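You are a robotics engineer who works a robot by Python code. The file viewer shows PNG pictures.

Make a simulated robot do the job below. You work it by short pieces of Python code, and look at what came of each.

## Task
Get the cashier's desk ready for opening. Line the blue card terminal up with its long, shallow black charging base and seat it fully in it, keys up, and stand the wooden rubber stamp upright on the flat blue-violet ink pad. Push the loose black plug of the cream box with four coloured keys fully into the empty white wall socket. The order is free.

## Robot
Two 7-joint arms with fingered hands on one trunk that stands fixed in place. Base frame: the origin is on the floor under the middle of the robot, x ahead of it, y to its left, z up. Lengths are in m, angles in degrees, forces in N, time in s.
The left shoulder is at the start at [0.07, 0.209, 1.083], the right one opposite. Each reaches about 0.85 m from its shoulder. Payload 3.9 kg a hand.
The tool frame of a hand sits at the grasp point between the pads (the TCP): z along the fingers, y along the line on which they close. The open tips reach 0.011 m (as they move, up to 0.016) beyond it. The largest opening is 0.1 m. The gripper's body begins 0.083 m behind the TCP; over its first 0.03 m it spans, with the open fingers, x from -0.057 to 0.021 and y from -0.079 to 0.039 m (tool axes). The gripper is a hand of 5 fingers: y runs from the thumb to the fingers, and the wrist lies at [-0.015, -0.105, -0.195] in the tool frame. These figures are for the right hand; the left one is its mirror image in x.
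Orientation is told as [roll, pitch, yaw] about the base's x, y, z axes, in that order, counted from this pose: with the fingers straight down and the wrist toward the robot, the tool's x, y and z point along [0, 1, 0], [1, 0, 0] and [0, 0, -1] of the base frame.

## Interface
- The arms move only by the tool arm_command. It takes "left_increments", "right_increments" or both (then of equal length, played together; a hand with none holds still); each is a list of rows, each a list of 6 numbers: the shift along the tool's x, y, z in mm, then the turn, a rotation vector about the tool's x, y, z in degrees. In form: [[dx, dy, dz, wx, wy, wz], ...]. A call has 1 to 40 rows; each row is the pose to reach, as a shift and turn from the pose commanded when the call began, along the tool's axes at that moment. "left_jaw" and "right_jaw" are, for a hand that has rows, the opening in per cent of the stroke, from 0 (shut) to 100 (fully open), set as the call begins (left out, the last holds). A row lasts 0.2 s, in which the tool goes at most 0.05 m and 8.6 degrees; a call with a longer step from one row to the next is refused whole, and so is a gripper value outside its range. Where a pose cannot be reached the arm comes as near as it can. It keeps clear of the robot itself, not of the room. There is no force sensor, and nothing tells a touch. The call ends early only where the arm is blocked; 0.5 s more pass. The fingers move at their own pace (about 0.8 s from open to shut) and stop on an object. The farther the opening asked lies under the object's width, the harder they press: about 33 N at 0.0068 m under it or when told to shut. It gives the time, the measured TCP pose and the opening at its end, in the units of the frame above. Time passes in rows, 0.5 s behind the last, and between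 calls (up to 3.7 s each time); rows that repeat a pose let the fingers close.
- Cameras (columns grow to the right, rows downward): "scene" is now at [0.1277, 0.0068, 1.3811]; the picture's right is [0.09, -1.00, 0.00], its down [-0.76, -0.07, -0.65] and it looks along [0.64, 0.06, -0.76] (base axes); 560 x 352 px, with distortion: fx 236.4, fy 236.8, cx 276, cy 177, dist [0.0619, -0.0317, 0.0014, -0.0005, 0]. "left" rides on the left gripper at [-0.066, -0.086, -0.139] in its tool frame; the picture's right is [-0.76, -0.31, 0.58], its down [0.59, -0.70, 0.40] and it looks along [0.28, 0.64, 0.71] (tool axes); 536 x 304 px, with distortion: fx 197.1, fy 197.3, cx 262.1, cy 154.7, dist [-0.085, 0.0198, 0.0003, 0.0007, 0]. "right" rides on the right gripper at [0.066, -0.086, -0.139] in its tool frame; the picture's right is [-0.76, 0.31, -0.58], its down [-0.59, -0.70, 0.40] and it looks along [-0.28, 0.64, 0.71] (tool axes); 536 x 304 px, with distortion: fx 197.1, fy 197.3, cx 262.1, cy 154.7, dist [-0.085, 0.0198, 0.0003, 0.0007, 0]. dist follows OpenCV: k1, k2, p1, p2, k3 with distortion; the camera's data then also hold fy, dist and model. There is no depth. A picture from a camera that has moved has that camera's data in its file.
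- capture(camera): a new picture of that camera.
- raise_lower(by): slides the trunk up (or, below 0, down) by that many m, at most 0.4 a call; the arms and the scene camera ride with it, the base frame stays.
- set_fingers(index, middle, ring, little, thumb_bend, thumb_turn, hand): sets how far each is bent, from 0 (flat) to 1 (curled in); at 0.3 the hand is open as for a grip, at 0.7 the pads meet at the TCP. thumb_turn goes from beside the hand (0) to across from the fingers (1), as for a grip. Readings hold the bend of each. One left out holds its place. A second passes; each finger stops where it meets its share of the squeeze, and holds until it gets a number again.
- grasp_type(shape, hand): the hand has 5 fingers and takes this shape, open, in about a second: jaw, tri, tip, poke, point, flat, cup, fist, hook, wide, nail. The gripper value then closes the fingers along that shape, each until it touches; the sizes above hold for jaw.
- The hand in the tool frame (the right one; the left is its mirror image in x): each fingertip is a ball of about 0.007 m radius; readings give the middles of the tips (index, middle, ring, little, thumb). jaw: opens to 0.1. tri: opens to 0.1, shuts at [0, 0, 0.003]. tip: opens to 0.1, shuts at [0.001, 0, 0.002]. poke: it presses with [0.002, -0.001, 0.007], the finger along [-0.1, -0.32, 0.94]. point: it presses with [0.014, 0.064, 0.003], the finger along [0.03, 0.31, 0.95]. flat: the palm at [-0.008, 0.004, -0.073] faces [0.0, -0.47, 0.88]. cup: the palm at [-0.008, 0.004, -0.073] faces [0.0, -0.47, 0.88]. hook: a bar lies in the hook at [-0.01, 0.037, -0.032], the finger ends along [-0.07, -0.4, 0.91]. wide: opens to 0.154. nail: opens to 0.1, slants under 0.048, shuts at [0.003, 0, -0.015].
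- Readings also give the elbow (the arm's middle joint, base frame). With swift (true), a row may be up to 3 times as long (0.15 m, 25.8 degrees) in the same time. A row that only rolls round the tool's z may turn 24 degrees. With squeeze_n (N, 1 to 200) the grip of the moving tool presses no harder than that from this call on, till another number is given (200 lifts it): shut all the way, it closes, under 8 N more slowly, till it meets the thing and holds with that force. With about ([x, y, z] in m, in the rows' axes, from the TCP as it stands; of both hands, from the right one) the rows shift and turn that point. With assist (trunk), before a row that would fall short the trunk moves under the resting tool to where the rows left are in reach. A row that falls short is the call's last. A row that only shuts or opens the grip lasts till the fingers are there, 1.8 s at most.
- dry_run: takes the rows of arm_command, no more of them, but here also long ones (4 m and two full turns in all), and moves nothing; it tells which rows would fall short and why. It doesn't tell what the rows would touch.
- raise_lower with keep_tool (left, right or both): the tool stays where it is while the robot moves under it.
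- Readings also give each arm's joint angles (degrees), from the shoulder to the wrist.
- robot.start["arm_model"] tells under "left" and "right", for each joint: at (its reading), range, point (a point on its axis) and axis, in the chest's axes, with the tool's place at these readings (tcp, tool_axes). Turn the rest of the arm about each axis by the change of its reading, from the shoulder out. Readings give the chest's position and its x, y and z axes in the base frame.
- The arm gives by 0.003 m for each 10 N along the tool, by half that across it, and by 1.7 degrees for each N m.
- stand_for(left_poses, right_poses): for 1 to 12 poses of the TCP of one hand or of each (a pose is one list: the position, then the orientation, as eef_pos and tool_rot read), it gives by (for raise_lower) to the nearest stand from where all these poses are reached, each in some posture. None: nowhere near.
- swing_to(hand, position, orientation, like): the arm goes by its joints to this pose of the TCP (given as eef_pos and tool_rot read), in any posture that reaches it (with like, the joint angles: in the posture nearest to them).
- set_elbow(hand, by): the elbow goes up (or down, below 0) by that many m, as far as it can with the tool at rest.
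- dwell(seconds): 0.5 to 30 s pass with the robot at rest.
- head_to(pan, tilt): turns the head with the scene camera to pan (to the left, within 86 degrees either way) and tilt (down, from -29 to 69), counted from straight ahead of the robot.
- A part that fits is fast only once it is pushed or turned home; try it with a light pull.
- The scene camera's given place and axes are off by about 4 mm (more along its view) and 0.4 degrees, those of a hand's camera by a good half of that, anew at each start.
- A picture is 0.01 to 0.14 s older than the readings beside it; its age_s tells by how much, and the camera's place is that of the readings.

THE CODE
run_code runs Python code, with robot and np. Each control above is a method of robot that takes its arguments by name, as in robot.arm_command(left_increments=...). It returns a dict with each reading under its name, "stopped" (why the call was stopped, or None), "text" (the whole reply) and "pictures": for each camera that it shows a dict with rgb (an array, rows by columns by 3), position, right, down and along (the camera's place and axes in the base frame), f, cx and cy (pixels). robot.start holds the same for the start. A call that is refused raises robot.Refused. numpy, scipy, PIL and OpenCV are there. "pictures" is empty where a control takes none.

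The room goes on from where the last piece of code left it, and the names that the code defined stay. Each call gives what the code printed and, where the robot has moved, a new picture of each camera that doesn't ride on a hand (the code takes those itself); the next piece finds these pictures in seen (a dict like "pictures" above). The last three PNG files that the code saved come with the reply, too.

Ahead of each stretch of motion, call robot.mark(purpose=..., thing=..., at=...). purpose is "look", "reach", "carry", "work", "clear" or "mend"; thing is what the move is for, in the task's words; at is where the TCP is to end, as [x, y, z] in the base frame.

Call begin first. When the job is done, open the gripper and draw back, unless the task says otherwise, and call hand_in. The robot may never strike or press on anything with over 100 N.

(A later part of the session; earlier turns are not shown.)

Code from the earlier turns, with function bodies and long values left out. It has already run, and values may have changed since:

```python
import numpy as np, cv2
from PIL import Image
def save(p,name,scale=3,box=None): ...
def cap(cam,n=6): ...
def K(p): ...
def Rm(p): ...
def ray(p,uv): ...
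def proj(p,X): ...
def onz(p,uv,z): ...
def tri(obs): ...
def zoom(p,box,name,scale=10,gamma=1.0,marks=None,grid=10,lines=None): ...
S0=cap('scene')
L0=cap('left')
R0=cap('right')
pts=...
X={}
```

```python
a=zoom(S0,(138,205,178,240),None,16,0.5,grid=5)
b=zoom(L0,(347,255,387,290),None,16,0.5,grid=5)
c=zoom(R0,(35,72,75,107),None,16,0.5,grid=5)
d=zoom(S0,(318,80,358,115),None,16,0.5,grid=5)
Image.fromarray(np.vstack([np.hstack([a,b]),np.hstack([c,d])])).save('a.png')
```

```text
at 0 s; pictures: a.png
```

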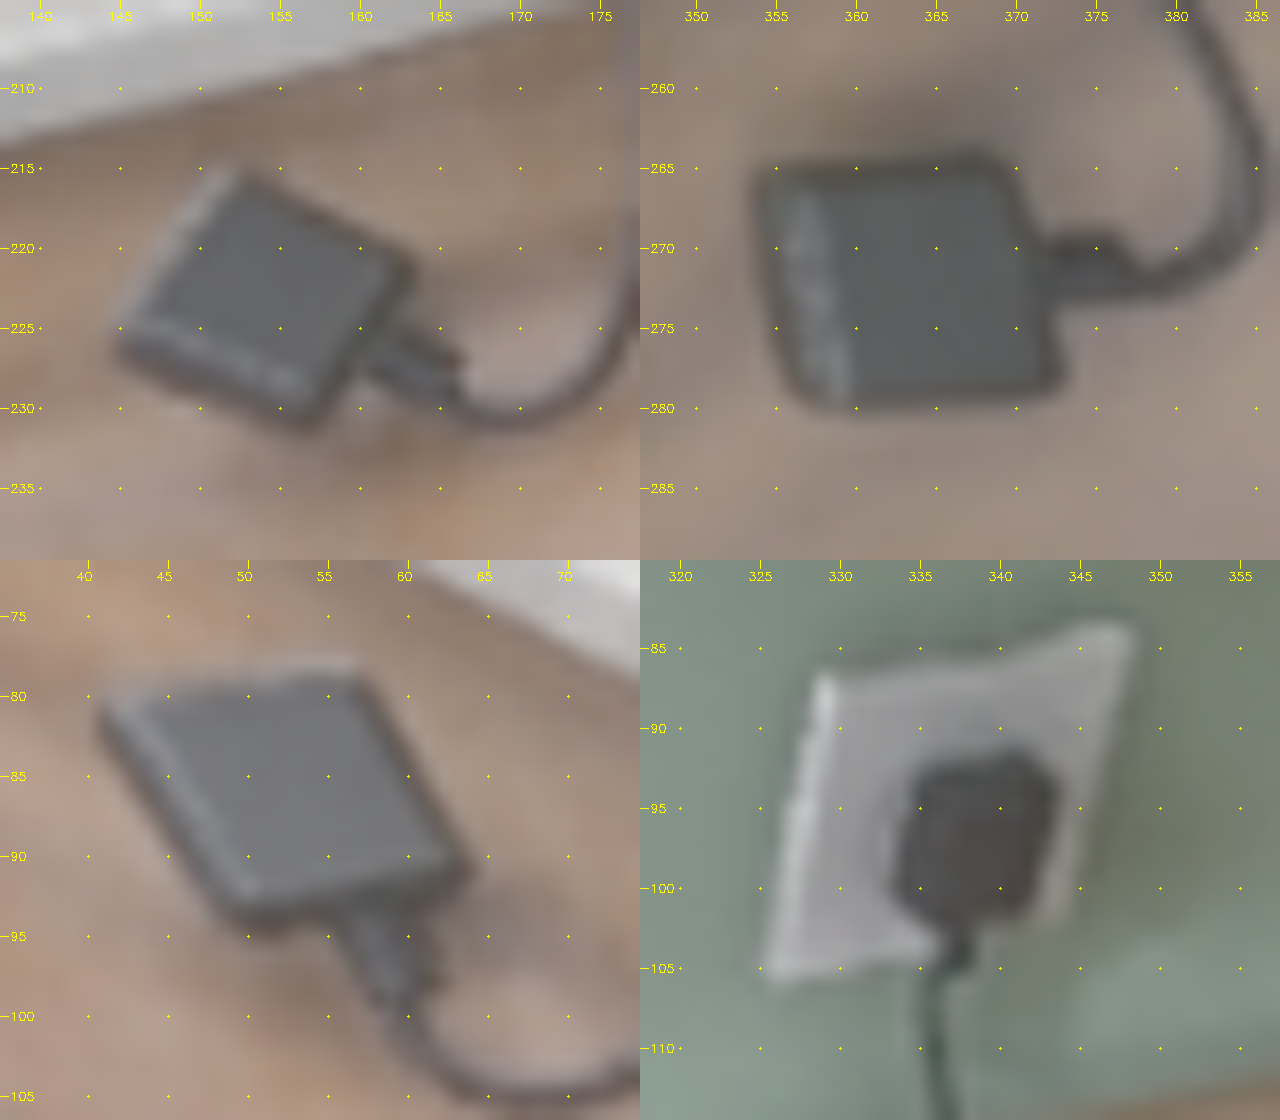

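```python
from scipy.spatial.transform import Rotation as Rot, Slerp
from scipy.optimize import least_squares
from scipy.spatial import ConvexHull
from scipy.ndimage import map_coordinates
def fib(n):
    i=np.arange(n)+.5; ph=np.arccos(1-2*i/n); th=np.pi*(1+5**.5)*i
    return np.c_[np.cos(th)*np.sin(ph),np.sin(th)*np.sin(ph),np.cos(ph)]
SPH=fib(120)
def rbox(h,r):
    h=np.array(h); return np.sign(SPH)*(h-r)+SPH*r
def sd_poly(P,q):
    H=ConvexHull(P); return (q@H.equations[:,:2].T+H.equations[:,2]).max(1)
def contour(p,box,thr,sc=8,chan=None):
    x0,y0,x1,y1=box
    im=p['rgb'][y0:y1,x0:x1].astype(np.float32)
    g=im[...,0] if chan is None else chan(im)
    g=cv2.resize(g,None,fx=sc,fy=sc,interpolation=cv2.INTER_CUBIC)
    m=(g<thr).astype(np.uint8)
    cs,_=cv2.findContours(m,cv2.RETR_EXTERNAL,cv2.CHAIN_APPROX_NONE)
    c=max(cs,key=cv2.contourArea)[:,0].astype(float)
    return (c+.5)/sc-.5+[x0,y0]
for p,uv in ((S0,(153,223)),(L0,(364,272)),(R0,(53,85))):
    print(p['rgb'][uv[1],uv[0]],p['rgb'][uv[1]+12,uv[0]-8])
cS=contour(S0,(140,213,168,236),78); cL=contour(L0,(349,260,379,285),55); cR=contour(R0,(37,74,68,101),88)
ims=[zoom(S0,(138,205,178,240),None,16,0.5,grid=5,marks=cS[::6]),zoom(L0,(347,255,387,290),None,16,0.5,grid=5,marks=cL[::6]),zoom(R0,(35,72,75,107),None,16,0.5,grid=5,marks=cR[::6])]
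Image.fromarray(np.hstack(ims)).save('a.png')
```

```text
[40 41 43] [112  89  79]
[33 34 35] [95 76 65]
[55 56 59] [107  80  67]
at 0 s; pictures: a.png
```

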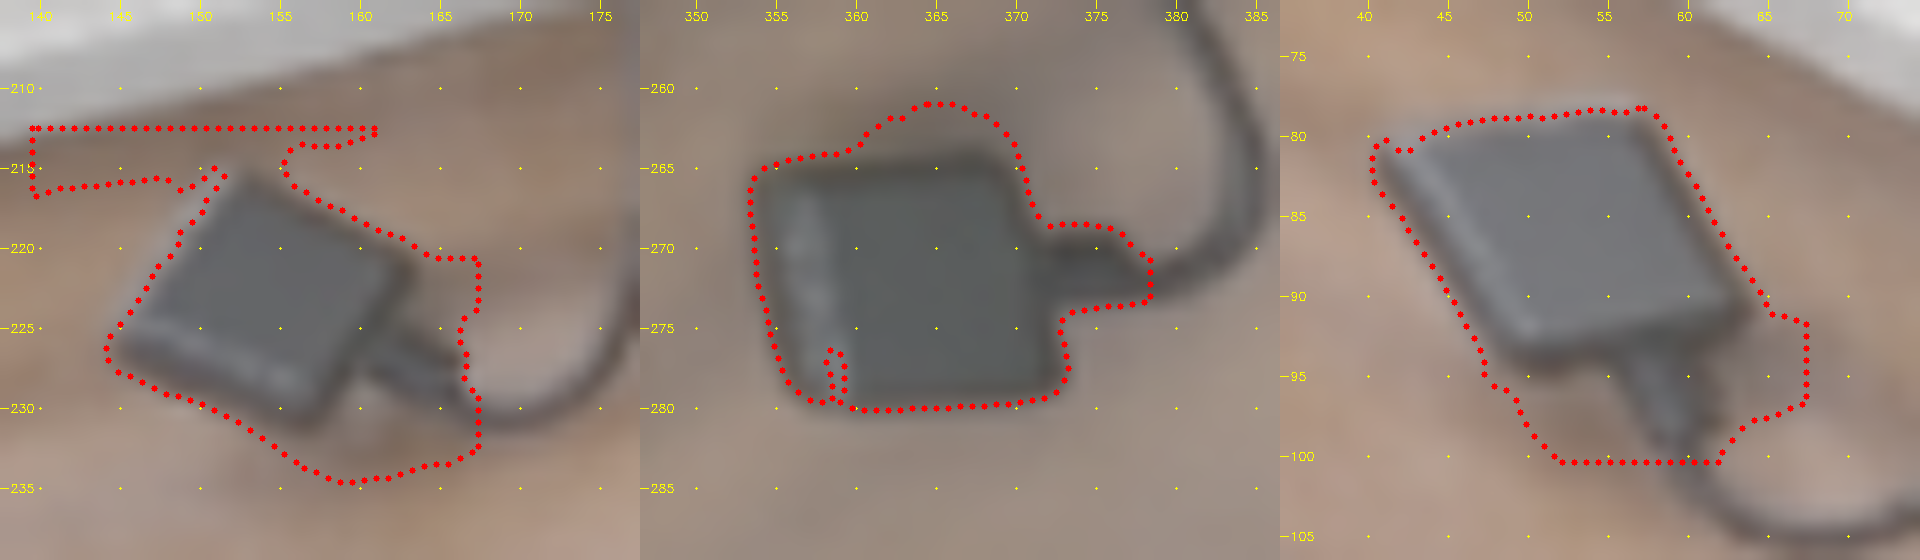

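```python
# camera mounting corrections (in camera frame): [dx,dy,dz, rx,ry,rz]
CORR={'scene':np.zeros(6),'left':np.zeros(6),'right':np.zeros(6)}
def fix(p,c):
    q=dict(p); R=Rm(p); q['position']=np.array(p['position'])+R.T@c[:3]
    R2=Rot.from_rotvec(c[3:]).as_matrix()@R
    q['right'],q['down'],q['along']=R2; return q
S0['cam']='scene';L0['cam']='left';R0['cam']='right'
good=[k for k in pts if k not in('base NR','base FR','plug A','plug tail','base NL','base FL','sockBR')]
def ba(groups,sig=0.3):
    cams=['scene','left','right']
    X0=[tri(g)[0] for g in groups]
    def res(x):
        c={k:x[6*i:6*i+6] for i,k in enumerate(cams)}; r=[]
        for i,k in enumerate(cams):
            s=1 if k=='scene' else .6
            r+=list(c[k][:3]/(np.array([.0025,.0025,.004])*s))+list(c[k][3:]/np.radians(.3*s))
        for j,g in enumerate(groups):
            for p,uv in g: r+=list((proj(fix(p,c[p['cam']]),x[18+3*j:21+3*j])[0]-uv)/sig)
        return np.array(r)
    s=least_squares(res,np.r_[np.zeros(18),np.ravel(X0)],x_scale=1e-3)
    print('rms px',np.sqrt(np.mean(s.fun[18:]**2))*sig)
    return {k:s.x[6*i:6*i+6] for i,k in enumerate(cams)},s.x[18:].reshape(-1,3)
CORR,_=ba([pts[k] for k in good])
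for k in CORR: print(k,CORR[k][:3]*1000,np.degrees(CORR[k][3:]))
F=lambda p:fix(p,CORR[p['cam']])
for k,v in pts.items():
    X[k],e=tri([(F(p),uv) for p,uv in v]); print(k,X[k],np.abs(e).max())
sil=[(S0,[(151.5,214.8),(148,219.5),(145,224),(144.6,226.7),(150,229.2),(156,231.5),(158,230),(162.5,223.5),(163.4,221.3),(158,217.9),(153.5,215.3)]),
(L0,[(353.5,266),(354,272),(355.4,278),(358,280.1),(365,279.9),(372,279.3),(373.2,277.7),(372.5,274.5),(370.6,267),(368.5,263.9),(362,264.3),(355,264.7)]),
(R0,[(40.6,81),(44,87.5),(48,93.6),(51,95.1),(54.5,94.2),(62.5,92.7),(64.2,91),(61,84.3),(57.3,78),(50,78.3),(42.5,79.1)])]
def fitbox(sil,x0,r,prior=None):
    def res(x):
        R=Rot.from_euler('ZYX',x[3:6]).as_matrix(); V=rbox(x[6:9],r)@R.T+x[:3]
        o=np.concatenate([sd_poly(proj(F(p),V),np.array(q,float)) for p,q in sil])
        return o if prior is None else np.r_[o,prior(x)]
    s=least_squares(res,x0,x_scale=[1e-3]*3+[.02]*3+[1e-3]*3,diff_step=1e-4)
    print('c',s.x[:3],'ypr',np.degrees(s.x[3:6]),'size',2*s.x[6:9],'rms',np.sqrt(np.mean(s.fun**2)))
    return s.x
xp=fitbox(sil,np.r_[.44,.375,.78,np.radians(-115),np.radians(25),0.01,.018,.018,.007],.003)
print(tri([(F(S0),(165.5,228.6)),(F(L0),(376.8,271.3)),(F(R0),(60,98.7))]))
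```

```text
rms px 0.1414364094590602
scene [-0.9143 -0.8222  5.0205] [-0.0875  0.0246  0.1247]
left [0.0277 0.2583 0.7867] [ 0.0132  0.0325 -0.053 ]
right [ 0.5322  0.5103 -2.0935] [ 0.016  -0.0027 -0.0044]
note corner [0.3971 0.3102 0.7546] 0.1
disp TL [0.5711 0.4575 0.7885] 0.1
disp TR [0.5936 0.4056 0.7876] 0.3
disp BR [0.5691 0.3951 0.787 ] 0.2
disp BL [0.5474 0.448  0.7868] 0.3
calc0 [0.5032 0.1914 0.7705] 0.0
pad FL [0.6895 0.2729 0.7706] 0.3
pad FR [0.7045 0.1799 0.7665] 0.4
pad NR [0.6399 0.171  0.769 ] 0.5
pad NL [0.6272 0.2638 0.7673] 0.1
knob [ 0.7652 -0.0195  0.819 ] 0.1
Xkey [0.6019 0.1198 0.7981] 0.1
OKkey [0.581  0.1113 0.7963] 0.1
Ykey [0.5687 0.0813 0.796 ] 0.0
3key [0.5945 0.0183 0.7963] 0.2
holeL [0.7889 0.389  0.8581] 0.1
holeR [0.7937 0.37   0.8602] 0.1
sockBL [0.7827 0.4228 0.8133] 0.1
sockBR [0.8139 0.3466 0.8149] 0.2
base FL [ 0.7516 -0.0459  0.7775] 0.6
base NL [ 0.676  -0.1111  0.779 ] 0.6
base FR [ 0.9    -0.2099  0.7906] 0.3
base NR [ 0.8106 -0.27    0.803 ] 0.6
plug A [0.454  0.3874 0.7934] 0.8
plug tail [0.4285 0.3462 0.768 ] 0.2
sill corner bot [0.7871 0.2862 0.9163] 0.2
c [0.4348 0.3752 0.7835] ypr [-99.2844  28.9359   1.3941] size [0.0369 0.033  0.0199] rms 0.17126204027919203
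(array([0.4293, 0.3466, 0.7679]), [array([ 0. , -0.1]), array([-0.1, -0. ]), array([-0.1,  0.1])])
at 0 s; pictures: none, as the robot has not moved
```

```python
AM=robot.start['arm_model']
def fk(h,q,chest=np.array([0,0,1.0837]),full=False):
    m=AM[h]; R=np.eye(3); t=np.zeros(3); P=[];A=[]
    for i in range(7):
        a=np.array(m['axis'][i]);a=a/np.linalg.norm(a);p=np.array(m['point'][i])
        P.append(R@p+t+chest);A.append(R@a)
        Ri=Rot.from_rotvec(a*np.radians(q[i]-m['at'][i])).as_matrix()
        t=t+R@(p-Ri@p); R=R@Ri
    T=np.array(m['tool_axes']).T; u_,s_,v_=np.linalg.svd(T);T=u_@v_
    pos=R@np.array(m['tcp'])+t+chest
    return (pos,R@T,np.array(P),np.array(A)) if full else (pos,R@T)
def ik(h,pos,R,q0,cz=1.0837,it=60,margin=2):
    q=np.array(q0,float);rg=np.array(AM[h]['range']);ch=np.array([0,0,cz])
    for _ in range(it):
        p,Rc,P,A=fk(h,q,ch,True)
        e=np.r_[pos-p,0.3*Rot.from_matrix(R@Rc.T).as_rotvec()]
        if np.linalg.norm(e)<2e-4: break
        J=np.vstack([np.cross(A,p-P).T,0.3*A.T])
        for _2 in range(3):
            dq=J.T@np.linalg.solve(J@J.T+4e-4*np.eye(6),e)
            bad=((q<=rg[:,0]+margin)&(dq<0))|((q>=rg[:,1]-margin)&(dq>0))
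            if not bad.any():break
            J[:,bad]=0
        dq=np.degrees(dq);dq*=min(1,20/max(1e-9,np.abs(dq).max()))
        q=np.clip(q+dq,rg[:,0]+margin,rg[:,1]-margin)
    return q,np.linalg.norm(e)
RREF=np.array([[0,1,0],[1,0,0],[0,0,-1.]]).T
def rpy2R(r): return Rot.from_euler('xyz',r,degrees=True).as_matrix()@RREF
def R2rpy(R): return Rot.from_matrix(R@RREF.T).as_euler('xyz',degrees=True)
def yz(y,z):
    z=np.array(z,float);z/=np.linalg.norm(z);y=np.array(y,float);y=y-z*(y@z);y/=np.linalg.norm(y);return np.c_[np.cross(y,z),y,z]
print(fk('left',AM['left']['at']),rpy2R([0,0,11.4]))
ya=np.radians(11.35);U=np.array([np.cos(ya),np.sin(ya),0]);V=np.array([-np.sin(ya),np.cos(ya),0]);Z=np.array([0,0,1.])
Rp=Rot.from_euler('ZYX',xp[3:6]).as_matrix();pc,pw,pn=Rp[:,0],Rp[:,1],-Rp[:,2];print(pc,pw,pn)
sock=np.array([.791,.3795,.859])
rng=np.random.default_rng(0)
def sols(h,pos,R,cz=1.0837,n=25):
    rg=np.array(AM[h]['range']);out=[]
    for _ in range(n):
        q,e=ik(h,pos,R,rng.uniform(rg[:,0],rg[:,1]),cz)
        if e<1e-3: out.append(q)
    return out
t=np.radians(10)
for name,s in(('B',1),('A',-1)):
    Rg=yz(s*pw,pn*np.cos(t)+pc*np.sin(t)); Ri=yz(-s*V,U*np.cos(t)-Z*np.sin(t))
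    for nm,p,R in(('grasp',xp[:3],Rg),('insert',sock-.012*U,Ri)):
        ss=sols('left',p,R); print(name,nm,R2rpy(R),len(ss))
        for q in sorted(ss,key=lambda q:q[5])[::2]: print('   ',np.round(q),fk('left',q,full=True)[2][3])
```

```text
(array([0.5115, 0.3434, 1.2221]), array([[-0.1952,  0.9808, -0.0001],
       [ 0.9808,  0.1952, -0.0003],
       [-0.0003, -0.0001, -1.    ]])) [[-0.1977  0.9803  0.    ]
 [ 0.9803  0.1977  0.    ]
 [ 0.      0.     -1.    ]]
[-0.1412 -0.8637 -0.4838] [ 0.9847 -0.1729  0.0213] [ 0.102   0.4734 -0.8749]
B grasp [18.9431 -1.2201 -9.959 ] 14
    [ -52.   68. -145.  133. -127.  -66.   41.] [0.0113 0.4819 1.0072]
    [  21.  106.  131.  133. -136.  -48.   66.] [0.0679 0.4921 1.1437]
    [ 168.   55.  -25.  133. -151.  -37.   94.] [0.1282 0.4528 1.2285]
    [140.   2. -27. 133. -41.  45. -13.] [0.2759 0.232  1.2861]
    [  87.  102.   70.  133.   19.   57. -158.] [0.0346 0.4961 1.0754]
    [144. 125.  25. 133.  12.  75. 170.] [-0.0014  0.4506  0.9413]
    [   4.  -18. -145.  133.  -32.  106.   89.] [0.1118 0.1339 0.807 ]
B insert [ 80.     0.   -78.65] 13
    [  80.   -5.  -72.   55. -159.  -90. -167.] [0.3539 0.2143 1.0266]
    [103.  24.  -7.  55. 132. -67. 158.] [0.332  0.3281 1.1155]
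    [ 95.  46.  40.  55.  82. -43. 149.] [0.2849 0.4029 1.0804]
    [ 67.  53.  98.  55.  21. -30. 170.] [0.251  0.4224 1.0096]
    [ 51.  49. 129.  55. 147.  31.  -4.] [0.2416 0.4114 0.968 ]
    [ 101.   39.   22.   55. -106.   51.  -57.] [0.3018 0.3816 1.1003]
    [100.  13. -26.  55. -70.  77. -56.] [0.3489 0.2841 1.1051]
A grasp [-18.9431   1.2201 170.041 ] 11
    [  76.   60.   90.   94.  -25. -162.  -77.] [0.2342 0.4435 1.0412]
    [121. -15. -24.  94. 162.  74. -35.] [0.3253 0.148  1.2064]
    [123.  36.  20.  94.  87. 102.  -7.] [0.2853 0.3702 1.1909]
    [111.  51.  42.  94.  61. 122. -12.] [0.2628 0.4187 1.1348]
    [ 76.  60.  89.  94.  12. 160. -40.] [0.2348 0.4434 1.0432]
    [ 76.  60.  90.  94.  10. 162. -41.] [0.2343 0.4435 1.0415]
A insert [-80.    -0.   101.35] 14
    [  71.   34.   86.   57. -159.  -86. -142.] [0.3121 0.3433 0.9991]
    [  44.   22.  144.   57.  158.  -75. -168.] [0.2785 0.3017 0.9055]
    [  98.   -8.  -18.   57.  -90.  -55. -114.] [0.3579 0.1802 1.0977]
    [  89.  -21.  -48.   57.  -66.  -38. -118.] [0.3467 0.126  1.061 ]
    [ 99.  -4. -13.  57.  55.  58.  35.] [0.3587 0.1928 1.1015]
    [99. 12. 15. 57. 27. 73. 22.] [0.3545 0.2611 1.0994]
    [ 62.  33. 104.  57. -39.  85. -18.] [0.3008 0.3409 0.9691]
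at 0 s; pictures: none, as the robot has not moved
```

```python
from scipy.interpolate import CubicSpline, PchipInterpolator
from scipy.spatial.transform import RotationSpline
ST=dict(robot.start)
def meas(h,s=None):
    s=s or ST; return np.array(s[h+'_eef_pos'],float),rpy2R(s[h+'_tool_rot'])
CMD={h:meas(h) for h in('left','right')}
def path(start,wps,vm=0.04,wm=7.5,n=None,ease=True):
    W=[start]+list(wps); P=np.array([w[0] for w in W]); R=Rot.from_matrix([w[1] for w in W])
    d=np.maximum(np.linalg.norm(np.diff(P,axis=0),axis=1)/vm,np.degrees((R[1:]*R[:-1].inv()).magnitude())/wm)
    s=np.r_[0,np.cumsum(np.maximum(d,1e-3))]
    fp=PchipInterpolator(s,P) if len(W)>2 else (lambda t:P[0]+np.outer(t/s[-1],P[1]-P[0]))
    fr=Slerp(s,R)
    g=np.linspace(0,s[-1],400);Pg=fp(g);Rg=fr(g)
    c=np.r_[0,np.cumsum(np.maximum(np.linalg.norm(np.diff(Pg,axis=0),axis=1)/vm,np.degrees((Rg[1:]*Rg[:-1].inv()).magnitude())/wm)+1e-9)]
    N=n or max(1,int(np.ceil(c[-1]+(2 if ease and c[-1]>1 else 0))))
    w=np.ones(N)
    if ease and N>=4: w[0]=.4;w[-1]=.3;w[1]=.8;w[-2]=.65
    t=np.interp(np.cumsum(w)/w.sum()*c[-1],c,g); t=np.clip(t,0,s[-1])
    return list(zip(fp(t),fr(t).as_matrix()))
def rows(h,poses):
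    p0,R0_=CMD[h]
    return [[float(v) for v in np.r_[R0_.T@(p-p0)*1000,Rot.from_matrix(R0_.T@R).as_rotvec(degrees=True)]] for p,R in poses]
def show(r,hs=('left','right')):
    print('t',r.get('time'),'stopped',r['stopped'],'chest',r.get('chest position'))
    for h in hs:
        p,R=meas(h,r); e=p-CMD[h][0]
        print(h,p,r[h+'_tool_rot'],'open',r[h+'_opening'],'err mm',np.round(e*1000,1),'deg',np.round(Rot.from_matrix(R@CMD[h][1].T).as_rotvec(degrees=True),1),'q',r[h+'_joint angles'])
def go(left=None,right=None,**kw):
    a={}
    n=max(len(left or []),len(right or []))
    for h,ps in(('left',left),('right',right)):
        if ps: ps=list(ps)+[ps[-1]]*(n-len(ps)); a[h+'_increments']=rows(h,ps)
    r=robot.arm_command(**a,**kw); ST.update(r)
    for h,ps in(('left',left),('right',right)):
        if ps: CMD[h]=ps[-1]
    show(r,[h for h,ps in(('left',left),('right',right)) if ps])
    if r['stopped']: print(r['text'])
    return r
def dry(left=None,right=None):
    a={};n=max(len(left or []),len(right or []))
    for h,ps in(('left',left),('right',right)):
        if ps: ps=list(ps)+[ps[-1]]*(n-len(ps)); a[h+'_increments']=rows(h,ps)
    r=robot.dry_run(**a); print(r['text']); return r
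def snap(cam,n=6):
    p=cap(cam,n); p['cam']=cam; p['st']={k:v for k,v in ST.items() if k not in('pictures','text','arm_model')}; return p
tt=np.radians(15)
Rg=yz(-pw*[1,1,0],pn*np.cos(tt)+pc*np.sin(tt)); Ri=yz(V,U*np.cos(tt)-Z*np.sin(tt))
pg=xp[:3]-0.006*pn
pre=pg-0.065*Rg[:,2]
mid=(np.array([.47,.35,1.03]),rpy2R([-3,0,100]))
ap=path(CMD['left'],[mid,(pre,Rg)]); print(len(ap),pre,R2rpy(Rg))
dry(left=ap)
test=ap[2::3]+path((pre,Rg),[(pg,Rg)])[1::2]+path((pg,Rg),[(pg+[0.01,0,.06],Rg),(np.array([.6,.37,.89]),Slerp([0,1],Rot.from_matrix([Rg,Ri]))(.6).as_matrix()),(sock-.06*U,Ri),(sock-.012*U,Ri)])[1::2]
print(len(test)); r=dry(left=test); print(r.keys())
for uv in((131.9,214.5),(185,202)): print(onz(F(S0),uv,.755))
```

```text
24 [0.4301 0.3571 0.8518] [-13.949    1.1492 169.7556]
left hand would fall short: row 6, 7, 8, 9, 10, 11, 12, 13, 14, 15, 16, 17, 18, 19, 20, 21, 22, 23, 24 (row 6: joint 6, 7 at its end (1 is at the shoulder); short by 0.01 m and 5.0 degrees; another posture of the arm reaches the last pose; with assist the robot looks for a place from which the rows are in reach)
left fingertips at the last pose, as now bent (base frame): [[0.376, 0.373, 0.851], [0.372, 0.358, 0.843], [0.368, 0.341, 0.843], [0.368, 0.321, 0.86], [0.487, 0.347, 0.849]]
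18
left hand would fall short: row 2, 3, 4, 5, 6, 7, 8, 9, 10, 11, 12, 13, 14, 15, 16, 17, 18 (row 2: joint 6, 7 at its end (1 is at the shoulder); short by 0.01 m and 5.0 degrees; another posture of the arm reaches the last pose; with assist the robot looks for a place from which the rows are in reach)
left fingertips at the last pose, as now bent (base frame): [[0.758, 0.428, 0.864], [0.757, 0.43, 0.846], [0.749, 0.429, 0.831], [0.726, 0.42, 0.822], [0.782, 0.317, 0.857]]
dict_keys(['stopped', 'text', 'left hand would fall short', 'left fingertips at the last pose, as now bent (base frame)', 'pictures'])
[0.4725 0.4704 0.755 ]
[0.5291 0.3299 0.755 ]
at 0 s; pictures: scene
```

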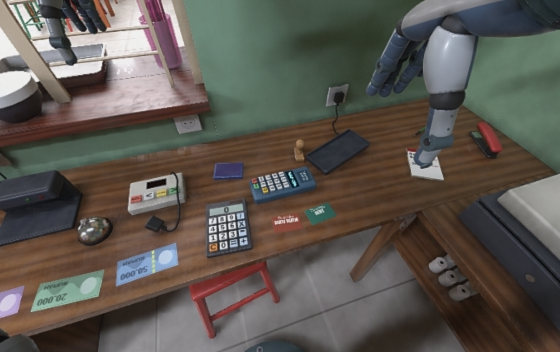

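```python
m1=(np.array([.49,.35,1.12]),rpy2R([-2,0,-55]));m2=(np.array([.45,.35,.99]),rpy2R([-7,0,-125]))
ap=path(CMD['left'],[m1,m2,(pre,Rg)],wm=8.2); print(len(ap))
dry(left=ap)
test=ap[2::3]+path((pre,Rg),[(pg,Rg)])[1::2]+path((pg,Rg),[(pg+[0.01,0,.06],Rg),(np.array([.6,.37,.89]),Slerp([0,1],Rot.from_matrix([Rg,Ri]))(.6).as_matrix()),(sock-.06*U,Ri),(sock-.012*U,Ri)])[1::2]
print(len(test)); r=dry(left=test)
q=AM['left']['at']
for p,R in test:
    q,e=ik('left',p,R,q); print(np.round(q),round(e,4),fk('left',q,full=True)[2][[3,5]].ravel())
```

```text
27
left hand would fall short: row 24, 25, 26, 27 (row 24: joint 1, 7 at its end (1 is at the shoulder); short by 0.008 m and 167.0 degrees; another posture of the arm reaches the last pose; with assist the robot looks for a place from which the rows are in reach)
left fingertips at the last pose, as now bent (base frame): [[0.376, 0.373, 0.851], [0.372, 0.358, 0.843], [0.368, 0.341, 0.843], [0.368, 0.321, 0.86], [0.487, 0.347, 0.849]]
19
left hand would fall short: row 8, 9, 10, 11, 12, 13, 14, 15, 16, 17, 18, 19 (row 8: joint 1, 7 at its end (1 is at the shoulder); short by 0.025 m and 170.0 degrees; another posture of the arm reaches the last pose; with assist the robot looks for a place from which the rows are in reach)
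left fingertips at the last pose, as now bent (base frame): [[0.758, 0.428, 0.864], [0.757, 0.43, 0.846], [0.749, 0.429, 0.831], [0.726, 0.42, 0.822], [0.782, 0.317, 0.857]]
[123.  69. 102.  90.  52. 120. 156.] 0.0 [0.1773 0.4665 1.1609 0.4056 0.374  1.3925]
[116.  73. 104.  89.  68. 114. 135.] 0.0 [0.1662 0.4763 1.139  0.4195 0.4182 1.3554]
[111.  74. 103.  85.  80. 116. 108.] 0.0 [0.1665 0.4782 1.1283 0.4467 0.4482 1.3152]
[109.  72.  97.  80.  82. 128.  78.] 0.0 [0.1799 0.4734 1.1255 0.4834 0.4563 1.2736]
[109.  69.  89.  78.  76. 142.  46.] 0.0001 [0.1951 0.4666 1.1257 0.5167 0.4432 1.2276]
[112.  65.  75.  78.  66. 155.  13.] 0.0 [0.2113 0.4568 1.1326 0.5432 0.4109 1.1786]
[115.  61.  63.  84.  58. 157. -10.] 0.0 [0.2246 0.4468 1.1414 0.5512 0.3599 1.1301]
[114.  58.  57.  92.  52. 150. -22.] 0.0 [0.2336 0.4409 1.1404 0.5381 0.3084 1.0767]
[113.  58.  54.  98.  48. 143. -27.] 0.0001 [0.2374 0.4394 1.1352 0.5191 0.2787 1.0396]
[106.  58.  56.  96.  48. 138. -24.] 0.0 [0.2414 0.4398 1.1172 0.5213 0.2871 1.0044]
[102.  58.  58.  93.  49. 133. -22.] 0.0 [0.2452 0.4385 1.1037 0.5231 0.2938 0.9765]
[110.  57.  55.  94.  48. 140. -28.] 0.0001 [0.2413 0.4383 1.1267 0.5286 0.2938 1.0222]
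[115.  55.  53.  98.  41. 140. -29.] 0.0 [0.2446 0.4313 1.146  0.5221 0.2634 1.0503]
[116.  51.  52.  99.  34. 135. -27.] 0.0 [0.2559 0.4192 1.1547 0.519  0.2329 1.0527]
[115.  48.  51.  99.  26. 128. -24.] 0.0001 [0.27   0.4056 1.1552 0.5222 0.2122 1.0397]
[112.  45.  51.  97.  17. 120. -20.] 0.0001 [0.2825 0.3949 1.1475 0.5262 0.2029 1.0129]
[106.  42.  49.  92.   7. 110. -13.] 0.0002 [0.2966 0.3838 1.1275 0.5333 0.205  0.9651]
[98. 37. 49. 81. -3. 98. -5.] 0.0 [0.3127 0.3662 1.0973 0.5532 0.219  0.9106]
[91. 31. 52. 63. -3. 85. -3.] 0.0 [0.3291 0.3373 1.0682 0.6003 0.2334 0.8951]
at 0 s; pictures: scene
```

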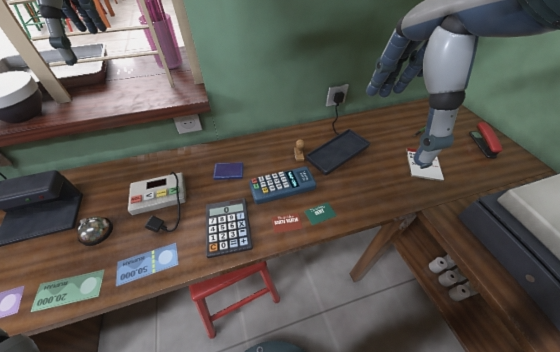

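```python
def rows(h,poses):
    p0,R0_=CMD[h]; out=[]; last=np.zeros(3)
    for p,R in poses:
        rv=Rot.from_matrix(R0_.T@R).as_rotvec(degrees=True); a=np.linalg.norm(rv)
        if a>1e-6:
            alt=rv*(a-360)/a
            if np.linalg.norm(alt-last)<np.linalg.norm(rv-last): rv=alt
        last=rv; out.append([float(v) for v in np.r_[R0_.T@(p-p0)*1000,rv]])
    return out
qa=np.array(AM['left']['at']); qb,e=ik('left',pre,Rg,[116,54,46,98,56,135,-22]); print(qb,e)
js=[fk('left',qa+(qb-qa)*s) for s in np.linspace(0,1,9)[1:-1]]
for p,R in js: print(p,R2rpy(R))
ap=path(CMD['left'],js+[(pre,Rg)],wm=8.2); print(len(ap))
dry(left=ap)
test=ap[2::3]+[ap[-1]]+path((pre,Rg),[(pg,Rg)])[1::2]+path((pg,Rg),[(pg+[0.01,0,.06],Rg),(np.array([.6,.37,.89]),Slerp([0,1],Rot.from_matrix([Rg,Ri]))(.6).as_matrix()),(sock-.06*U,Ri),(sock-.012*U,Ri)])[1::2]
print(len(test)); r=dry(left=test)
```

```text
[118.5975  55.0514  46.3268  97.9241  56.4169 136.3485 -22.7896] 7.244219003305983e-06
[0.51   0.3457 1.1694] [14.4916 11.1333 -8.3435]
[0.5075 0.3518 1.1218] [ 21.4906  25.9499 -28.4261]
[0.5052 0.3586 1.0772] [ 18.5825  40.3977 -53.1553]
[0.5023 0.3638 1.033 ] [  3.109   48.7332 -87.4542]
[0.4963 0.3662 0.9875] [ -16.5963   45.3355 -125.0155]
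[0.484  0.3654 0.9407] [ -25.8322   32.466  -153.0495]
[0.4624 0.362  0.8943] [ -23.9646   16.306  -173.0178]
29
every row is in reach
left fingertips at the last pose, as now bent (base frame): [[0.376, 0.373, 0.851], [0.372, 0.358, 0.843], [0.368, 0.341, 0.843], [0.368, 0.321, 0.86], [0.487, 0.347, 0.849]]
20
every row is in reach
left fingertips at the last pose, as now bent (base frame): [[0.758, 0.428, 0.864], [0.757, 0.43, 0.846], [0.749, 0.429, 0.831], [0.726, 0.42, 0.822], [0.782, 0.317, 0.857]]
at 0 s; pictures: scene
```

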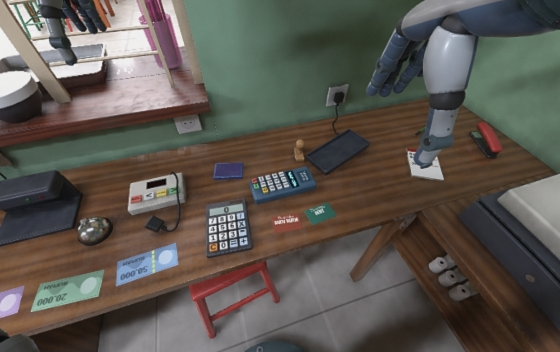

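```python
robot.mark(purpose='reach',thing='loose black plug',at=[float(v) for v in pg])
r=robot.grasp_type(shape='tri',hand='left'); ST.update(r); print(r['left_fingertips'],r['left_bend'],r['left_opening'])
r=go(left=ap,left_jaw=58)
print(r['left_fingertips'],r['left_bend'])
L1=snap('left'); save(L1,'l.png',3)
```

```text
[[-0.0075, 0.0548, 0.0], [0.0089, 0.0568, 0.0042], [0.0243, -0.0147, -0.0355], [0.0354, -0.0148, -0.0416], [-0.0007, -0.0581, 0.0028]] [0.31, 0.3, 0.9, 0.92, 0.29, 0.98] 0.0996
t 7.2 stopped None chest [0.0001, 0.0004, 1.0837]
left [0.4294 0.3575 0.8507] [-14.0, 1.3, 169.4] open 0.0595 err mm [-0.7  0.4 -1.1] deg [ 0.  -0.2 -0.4] q [122.8, 52.6, 40.3, 98.3, 62.7, 130.9, -20.2]
[[-0.009, 0.0351, 0.0039], [0.0079, 0.0354, 0.0036], [0.0239, -0.0161, -0.0402], [0.0326, -0.0159, -0.049], [-0.0002, -0.037, 0.0037]] [0.47, 0.47, 0.94, 0.96, 0.46, 1.0]
at 7 s; pictures: scene, l.png
```

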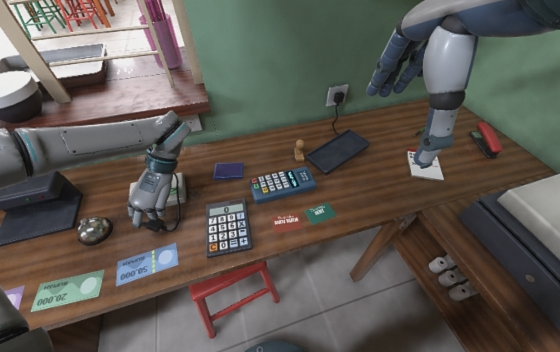

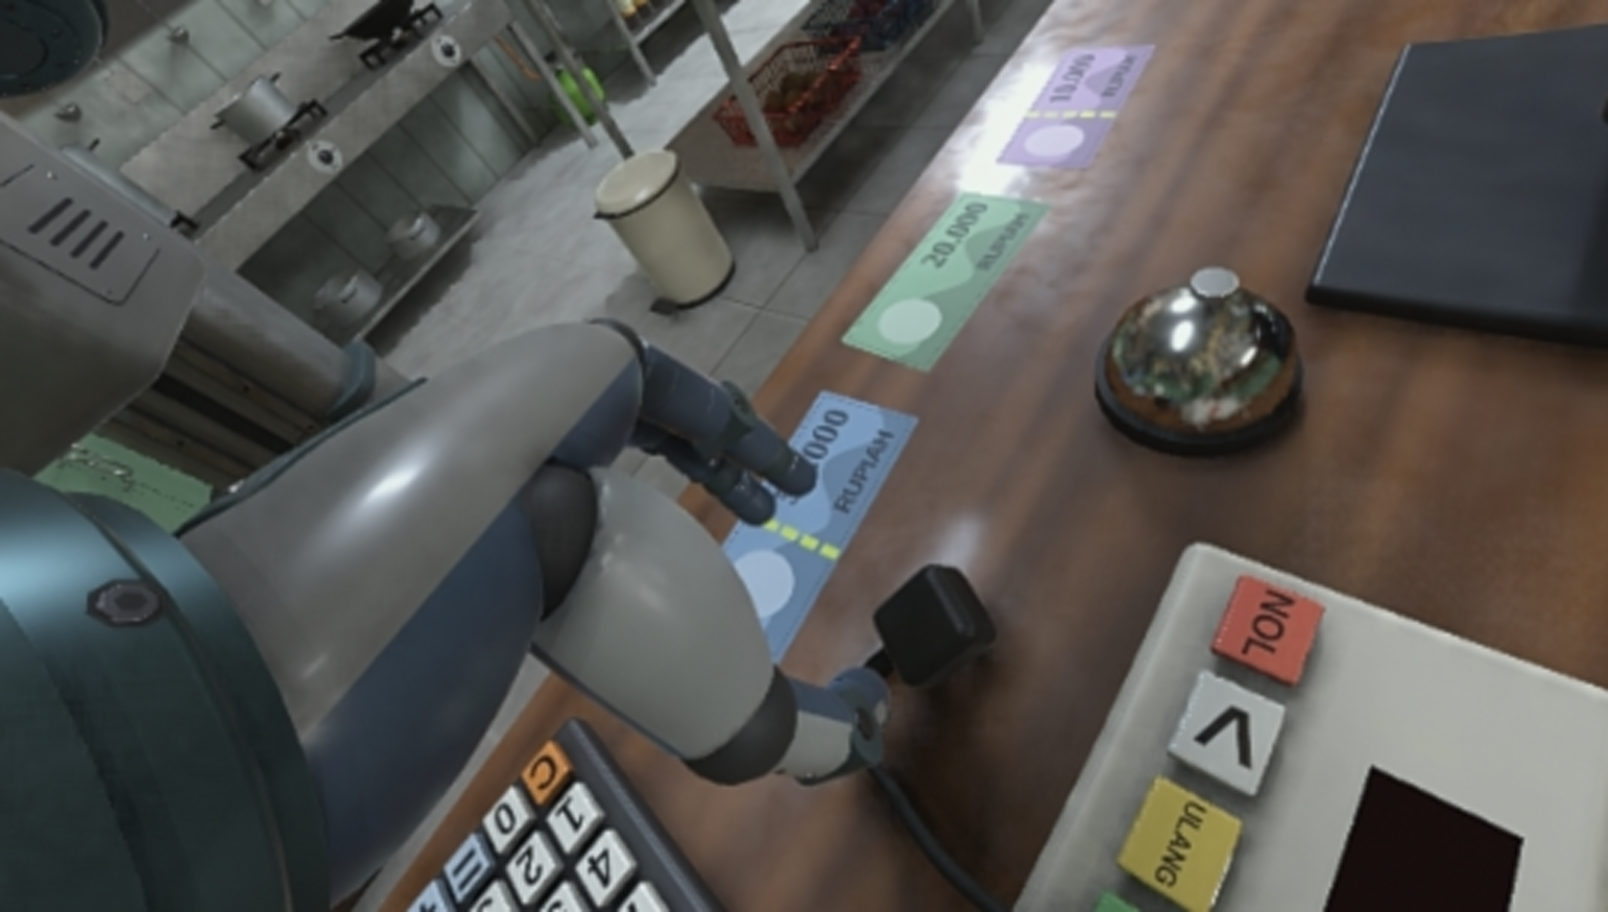

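```python
def boxlines(p,c,R,h):
    C=np.array([[a,b,d] for a in(-1,1) for b in(-1,1) for d in(-1,1)])
    uv=proj(p,(C*h)@R.T+c)
    return [(uv[i],uv[j]) for i in range(8) for j in range(i) if np.abs(C[i]-C[j]).sum()==2]
def pluglines(p,x):
    R=Rot.from_euler('ZYX',x[3:6]).as_matrix(); ls=boxlines(p,x[:3],R,x[6:9])
    for s in(-1,1):
        uv=proj(p,np.array([[0,s*.0095,-x[8]],[0,s*.0095,-x[8]-.019]])@R.T+x[:3]); ls.append((uv[0],uv[1]))
    return ls
L1=snap('left',12)
a=zoom(L1,(280,178,345,243),None,14,0.45); b=zoom(L1,(280,178,345,243),None,14,0.45,lines=pluglines(F(L1),xp))
Image.fromarray(np.hstack([a,b])).save('a.png')
S1=snap('scene')
zoom(S1,(120,180,200,250),'b.png',12,0.5)
```

```text
at 7 s; pictures: a.png, b.png
```

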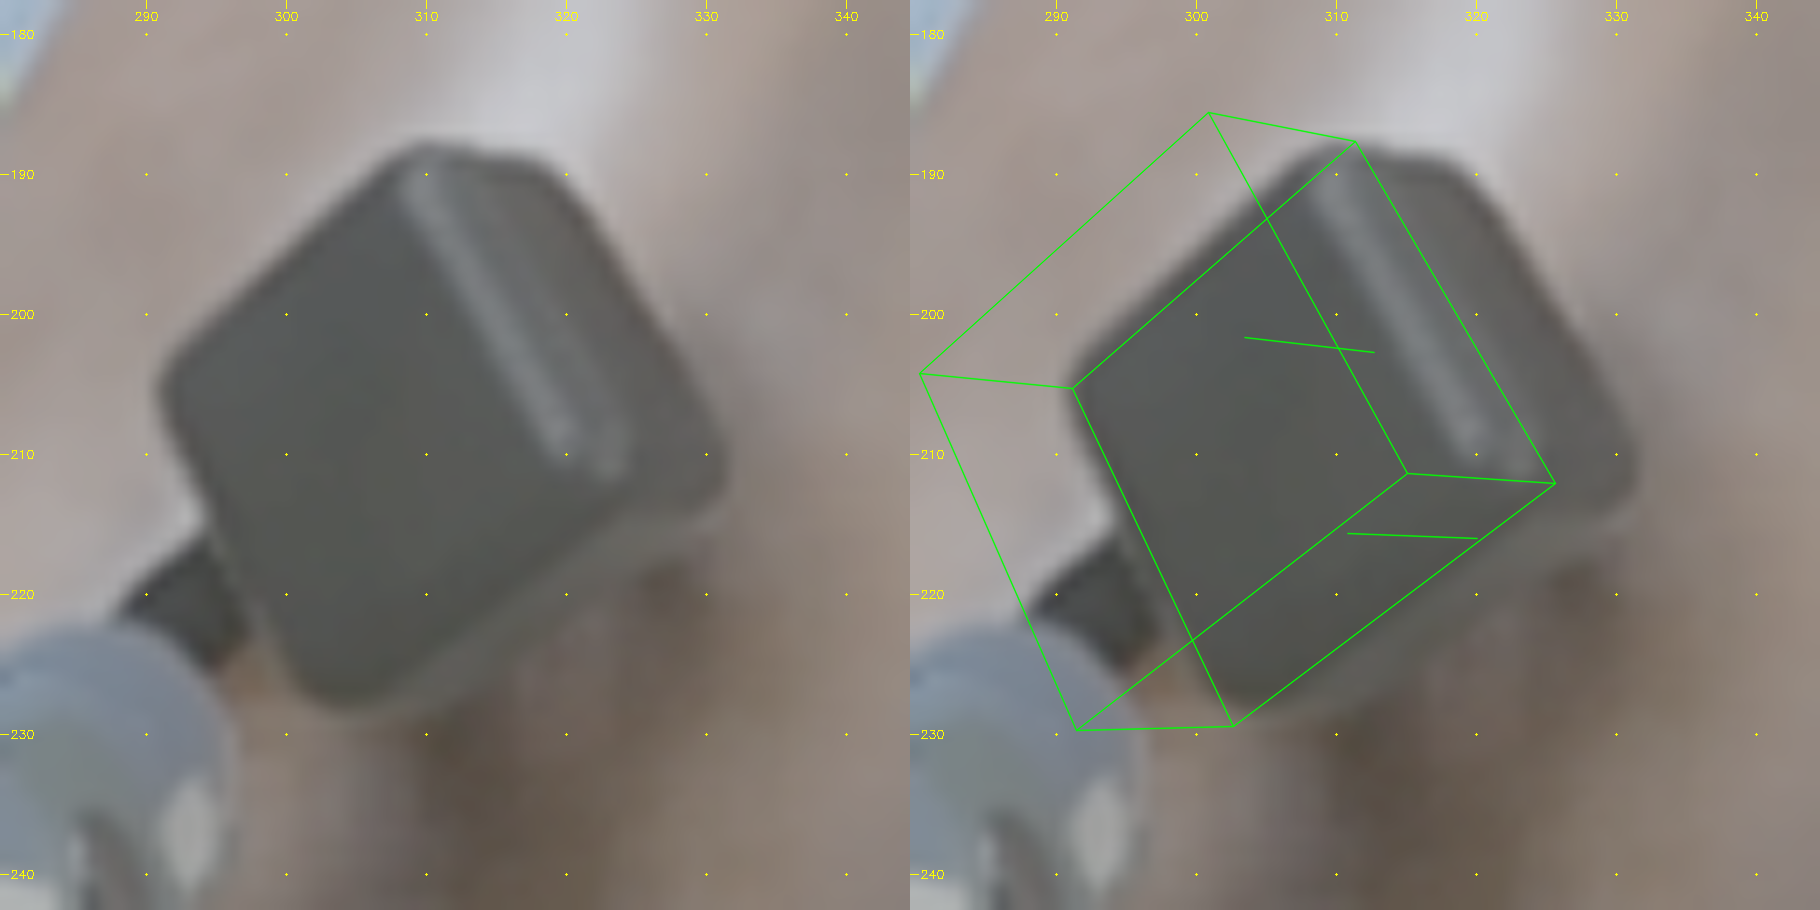

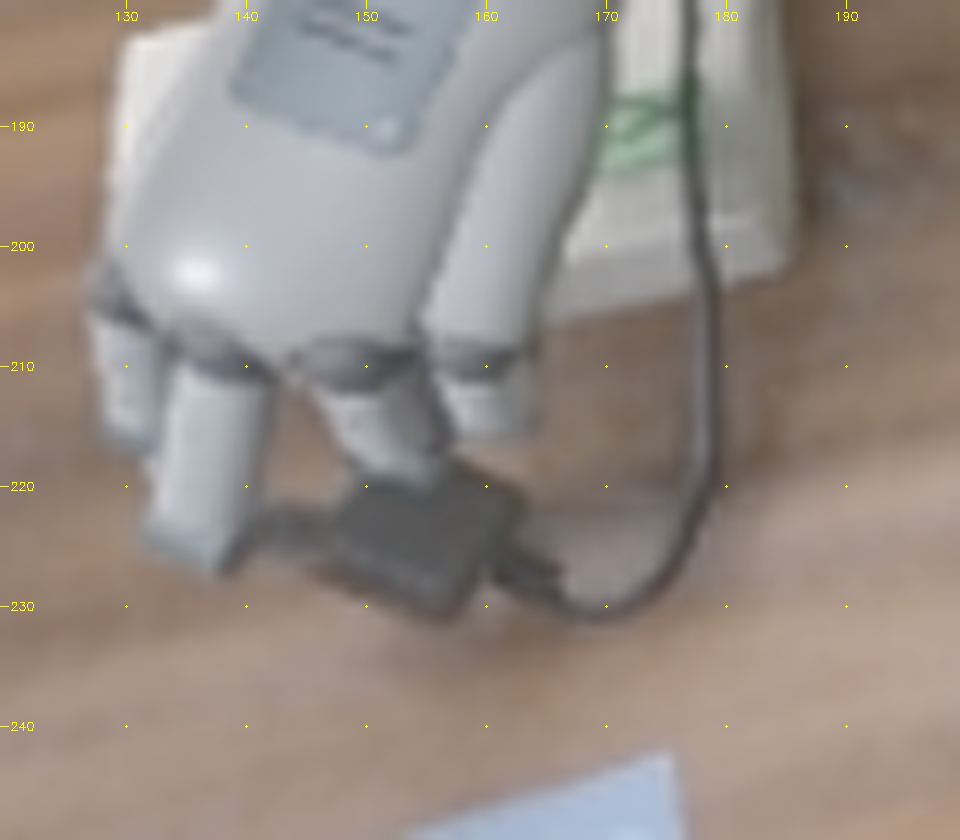

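```python
def ortho(p,X,e1,e2,half,res):
    n=int(half/res); g=np.arange(-n,n+1)*res; a,b=np.meshgrid(g,g)
    P=X+a.reshape(-1,1)*e1+b.reshape(-1,1)*e2; uv=proj(p,P).astype(np.float32)
    H,W=p['rgb'].shape[:2]
    ok=(uv[:,0].min()>0)&(uv[:,1].min()>0)&(uv[:,0].max()<W-1)&(uv[:,1].max()<H-1)&(((P-p['position'])@p['along']).min()>0.03)
    im=cv2.remap(p['rgb'].astype(np.float32),uv[:,0].reshape(a.shape),uv[:,1].reshape(a.shape),cv2.INTER_CUBIC,borderMode=cv2.BORDER_REPLICATE)
    return im,ok
def F(p):
    q=fix(p,CORR[p['cam']])
    return fix(q,p['d']) if 'd' in p else q
ex,ey=np.array([1.,0,0]),np.array([0,1.,0])
def prep(im,s):
    return cv2.GaussianBlur(im,(0,0),s)-cv2.GaussianBlur(im,(0,0),s*4)
def match(views,X,half=.016,search=.012,res=.0005,e1=ex,e2=ey,thr=.8):
    ref=views[0]; T,ok=ortho(F(ref),X,e1,e2,half+search,res); k=int(search/res)
    if not ortho(F(ref),X,e1,e2,half,res)[1]: return []
    T=prep(T,3)[k:-k,k:-k]; obs=[(ref,proj(F(ref),X)[0])]
    for p in views[1:]:
        I,_=ortho(F(p),X,e1,e2,half+search,res)
        if not ortho(F(p),X,e1,e2,half*.8,res)[1]: continue
        c=cv2.matchTemplate(prep(I,3),T,cv2.TM_CCOEFF_NORMED); j,i=np.unravel_index(c.argmax(),c.shape)
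        if c.max()<thr or min(i,j)==0 or max(i,j)>=2*k: continue
        di=.5*(c[j,i-1]-c[j,i+1])/(c[j,i-1]-2*c[j,i]+c[j,i+1]); dj=.5*(c[j-1,i]-c[j+1,i])/(c[j-1,i]-2*c[j,i]+c[j+1,i])
        obs.append((p,proj(F(p),X+(i+di-k)*res*e1+(j+dj-k)*res*e2)[0]))
    return obs if len(obs)>1 else []
feat=[]
def addf(uv,z,name): feat.append([name,onz(F(S0),uv,z)])
for uv in[(175.5,242.3),(178,263),(116.5,262.5),(116,285.5),(165,256.5),(152,256),(133,269),(104,269.5),(100,297),(41,283),(31,311),(88,284),(52,299),(23.5,286),(7,301),(272,217.5),(298.5,213.5),(301,228),(274,232),(286,220),(304,211),(327,202),(335.5,215),(313,224.5),(318,211)]: addf(uv,.755,'desk')
for uv in[(213,247),(223,245),(233,243),(243,241),(212,237.5),(222,235.7),(212,228.8),(232,225),(211.7,220.6),(241,215),(226,209.5),(210,212),(242,207)]: addf(uv,.772,'calc')
for uv in[(136,198.7),(148.5,195),(161,192.5)]: addf(uv,.792,'boxkey')
for uv in[(146.3,182.2),(165.6,177.8),(165.9,184.3),(146,188.9)]: addf(uv,.787,'disp')
for uv in[(254.5,182),(265,188),(271,180),(283,178),(292,179),(304,175)]: addf(uv,.795,'term')
for uv in[(215,162.6),(242.3,162.1),(241.8,176),(213.3,177)]: addf(uv,.768,'pad')
from scipy.sparse import lil_matrix
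def ba2(groups,flat=None,sig=0.25):
    cams=['scene','left','right']; views=[]
    for g in groups:
        for p,uv in g:
            if not any(p is v for v in views): views.append(p)
    nv=len(views); X0=np.array([tri([(F(p),uv) for p,uv in g])[0] for g in groups])
    ob=[[(j,uv) for j,g in enumerate(groups) for p,uv in g if p is v] for v in views]
    idx=[np.array([j for j,_ in o]) for o in ob]; uvs=[np.array([uv for _,uv in o],float) for o in ob]
    o2=18+6*nv
    def res(x):
        r=[]
        for i,k in enumerate(cams):
            s=1 if k=='scene' else .6
            r+=[x[6*i:6*i+3]/(np.array([.003,.003,.006])*s),x[6*i+3:6*i+6]/np.radians(.3*s)]
        P=x[o2+1:].reshape(-1,3)
        for i,v in enumerate(views):
            d=x[18+6*i:24+6*i]; k=cams.index(v['cam']); s=.3 if k==0 else 1
            r+=[d[:3]/(.0005*s),d[3:]/np.radians(.1*s)]
            e=(proj(fix(fix(v,x[6*k:6*k+6]),d),P[idx[i]])-uvs[i]).ravel()/sig
            r.append(np.sign(e)*np.sqrt(4*np.log1p(e*e/4)))
        if flat is not None: r.append((P[flat,2]-x[o2])/.0004)
        return np.concatenate(r)
    x0=np.r_[np.concatenate([CORR[k] for k in cams]),np.concatenate([v.get('d',np.zeros(6)) for v in views]),.754,X0.ravel()]
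    s=least_squares(res,x0,x_scale=1e-3,max_nfev=40)
    for i,k in enumerate(cams): CORR[k]=s.x[6*i:6*i+6]; print(k,CORR[k][:3]*1000,np.degrees(CORR[k][3:]))
    P=s.x[o2+1:].reshape(-1,3)
    for i,v in enumerate(views):
        v['d']=s.x[18+6*i:24+6*i]; e=proj(F(v),P[idx[i]])-uvs[i]
        print(v['cam'],len(e),'med px',np.round(np.median(np.linalg.norm(e,axis=1)),2),np.round(v['d'][:3]*1000,1),np.round(np.degrees(v['d'][3:]),2))
    print('desk z',s.x[o2]); return P
def calib(views,extra=[],it=2,**kw):
    for _ in range(it):
        G=[];names=[];ii=[]
        for i,(n,Xf) in enumerate(feat):
            o=match(views,Xf,**kw)
            if o: G.append(o);names.append(n);ii.append(i)
        P=ba2(G+extra,flat=[i for i,n in enumerate(names) if n=='desk'])
        for i,Pp in zip(ii,P): feat[i][1]=Pp
    return P[len(G):]
EX=[pts[k] for k in('knob','holeL','holeR','sockBL','sill corner bot')]
print(calib([S0,L0,R0,L1],EX))
zoom(L1,(280,178,345,243),'a.png',14,0.45,lines=pluglines(F(L1),fitbox(sil,xp,.003)))
```

```text
scene [-0.0121  1.6893  3.2134] [0.0323 0.0899 0.1071]
left [-1.1639  0.6132  2.6522] [ 0.0667  0.1423 -0.1263]
right [ 1.2442  1.8276 -3.2711] [0.1258 0.0765 0.0191]
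scene 54 med px 0.06 [-0.  0.  0.] [0. 0. 0.]
left 31 med px 0.05 [-0.   0.1  0.2] [0.04 0.06 0.02]
right 48 med px 0.06 [ 0.1  0.1 -0.1] [0.04 0.02 0.01]
left 11 med px 0.06 [-0.1 -0.1 -0.2] [-0.02 -0.02 -0.06]
desk z 0.7446346996326748
scene [0.0246 1.5054 3.2352] [0.0502 0.0899 0.1056]
left [-1.1478  0.5895  2.7283] [ 0.0689  0.1403 -0.1325]
right [ 1.2023  1.8485 -3.2937] [0.1206 0.071  0.0252]
scene 55 med px 0.06 [0. 0. 0.] [0. 0. 0.]
left 31 med px 0.04 [-0.   0.1  0.2] [0.04 0.06 0.03]
right 48 med px 0.06 [ 0.1  0.1 -0.1] [0.04 0.02 0.01]
left 13 med px 0.05 [-0.1 -0.1 -0.2] [-0.02 -0.02 -0.07]
desk z 0.7444602995125966
[[ 0.7725 -0.0205  0.8069]
 [ 0.7959  0.3952  0.8478]
 [ 0.8009  0.376   0.8497]
 [ 0.7905  0.4305  0.8012]
 [ 0.7938  0.2903  0.9073]]
c [0.4352 0.381  0.773 ] ypr [-99.2925  29.0174   0.9059] size [0.0376 0.0336 0.0196] rms 0.16308792927771232
at 7 s; pictures: a.png
```

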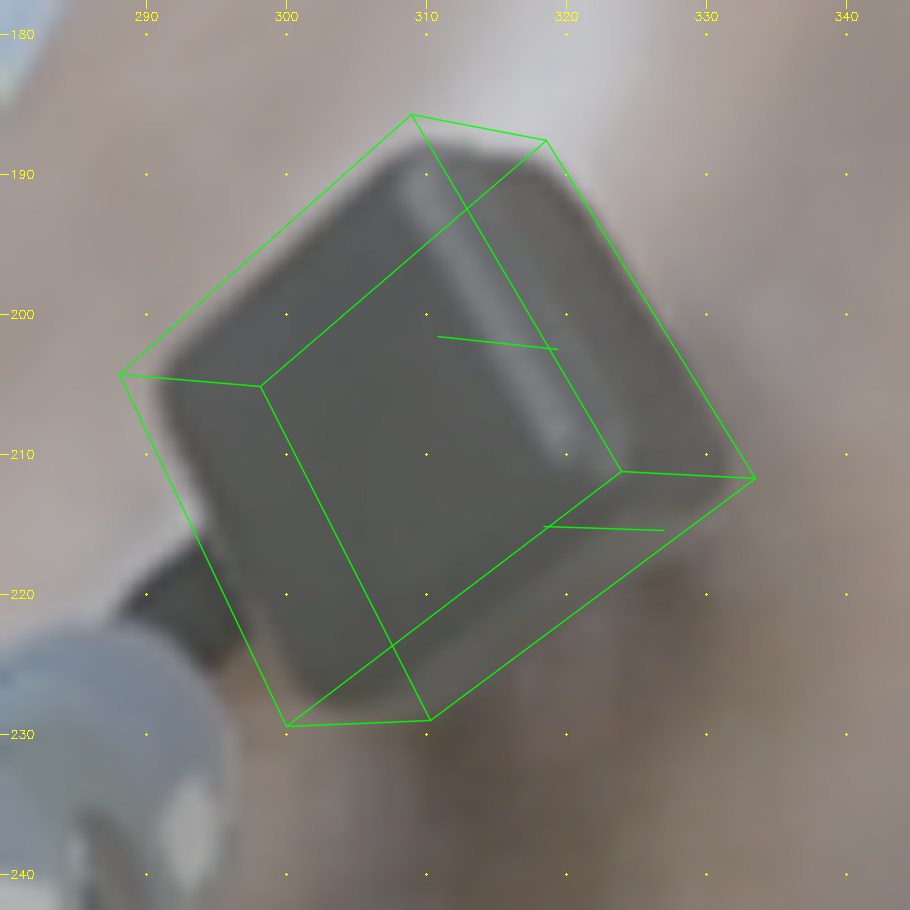

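```python
silL1=(L1,[(290.6,205),(292,202.3),(299,195.8),(306.5,189.2),(309.5,187.7),(312.5,187.9),(318,188.9),(320.5,190.8),(326,199.8),(331,208.3),(331.8,211),(330.5,214.5),(321,221),(311,228),(304,228.9),(300.5,226.8),(297,219.5),(293.5,212.5)])
xp=fitbox(sil+[silL1],np.r_[.4352,.381,.773,xp[3:]],.003)
def tipsw(h,st):
    p,R=meas(h,st); return np.array(st[h+'_fingertips'])@R.T+p
def ball(p,c,r):
    uv=proj(p,SPH*r+c); H=ConvexHull(uv); v=uv[H.vertices]; return [(v[i-1],v[i]) for i in range(len(v))]
T=tipsw('left',L1['st'])
zoom(L1,(225,120,345,265),'a.png',8,0.5,lines=pluglines(F(L1),xp)+sum([ball(F(L1),T[i],.007) for i in(0,1,4)],[]))
Rp=Rot.from_euler('ZYX',xp[3:6]).as_matrix();pc,pw,pn=Rp[:,0],Rp[:,1],-Rp[:,2];print(pc,pw,pn, xp[:3]+pn*(xp[8]+.019))
```

```text
c [0.4356 0.3815 0.7719] ypr [-99.7459  30.0665   1.0239] size [0.0372 0.0338 0.0211] rms 0.21767655699224756
[-0.1465 -0.853  -0.501 ] [ 0.9839 -0.1781  0.0155] [ 0.1024  0.4907 -0.8653] [0.4386 0.396  0.7463]
at 7 s; pictures: a.png
```

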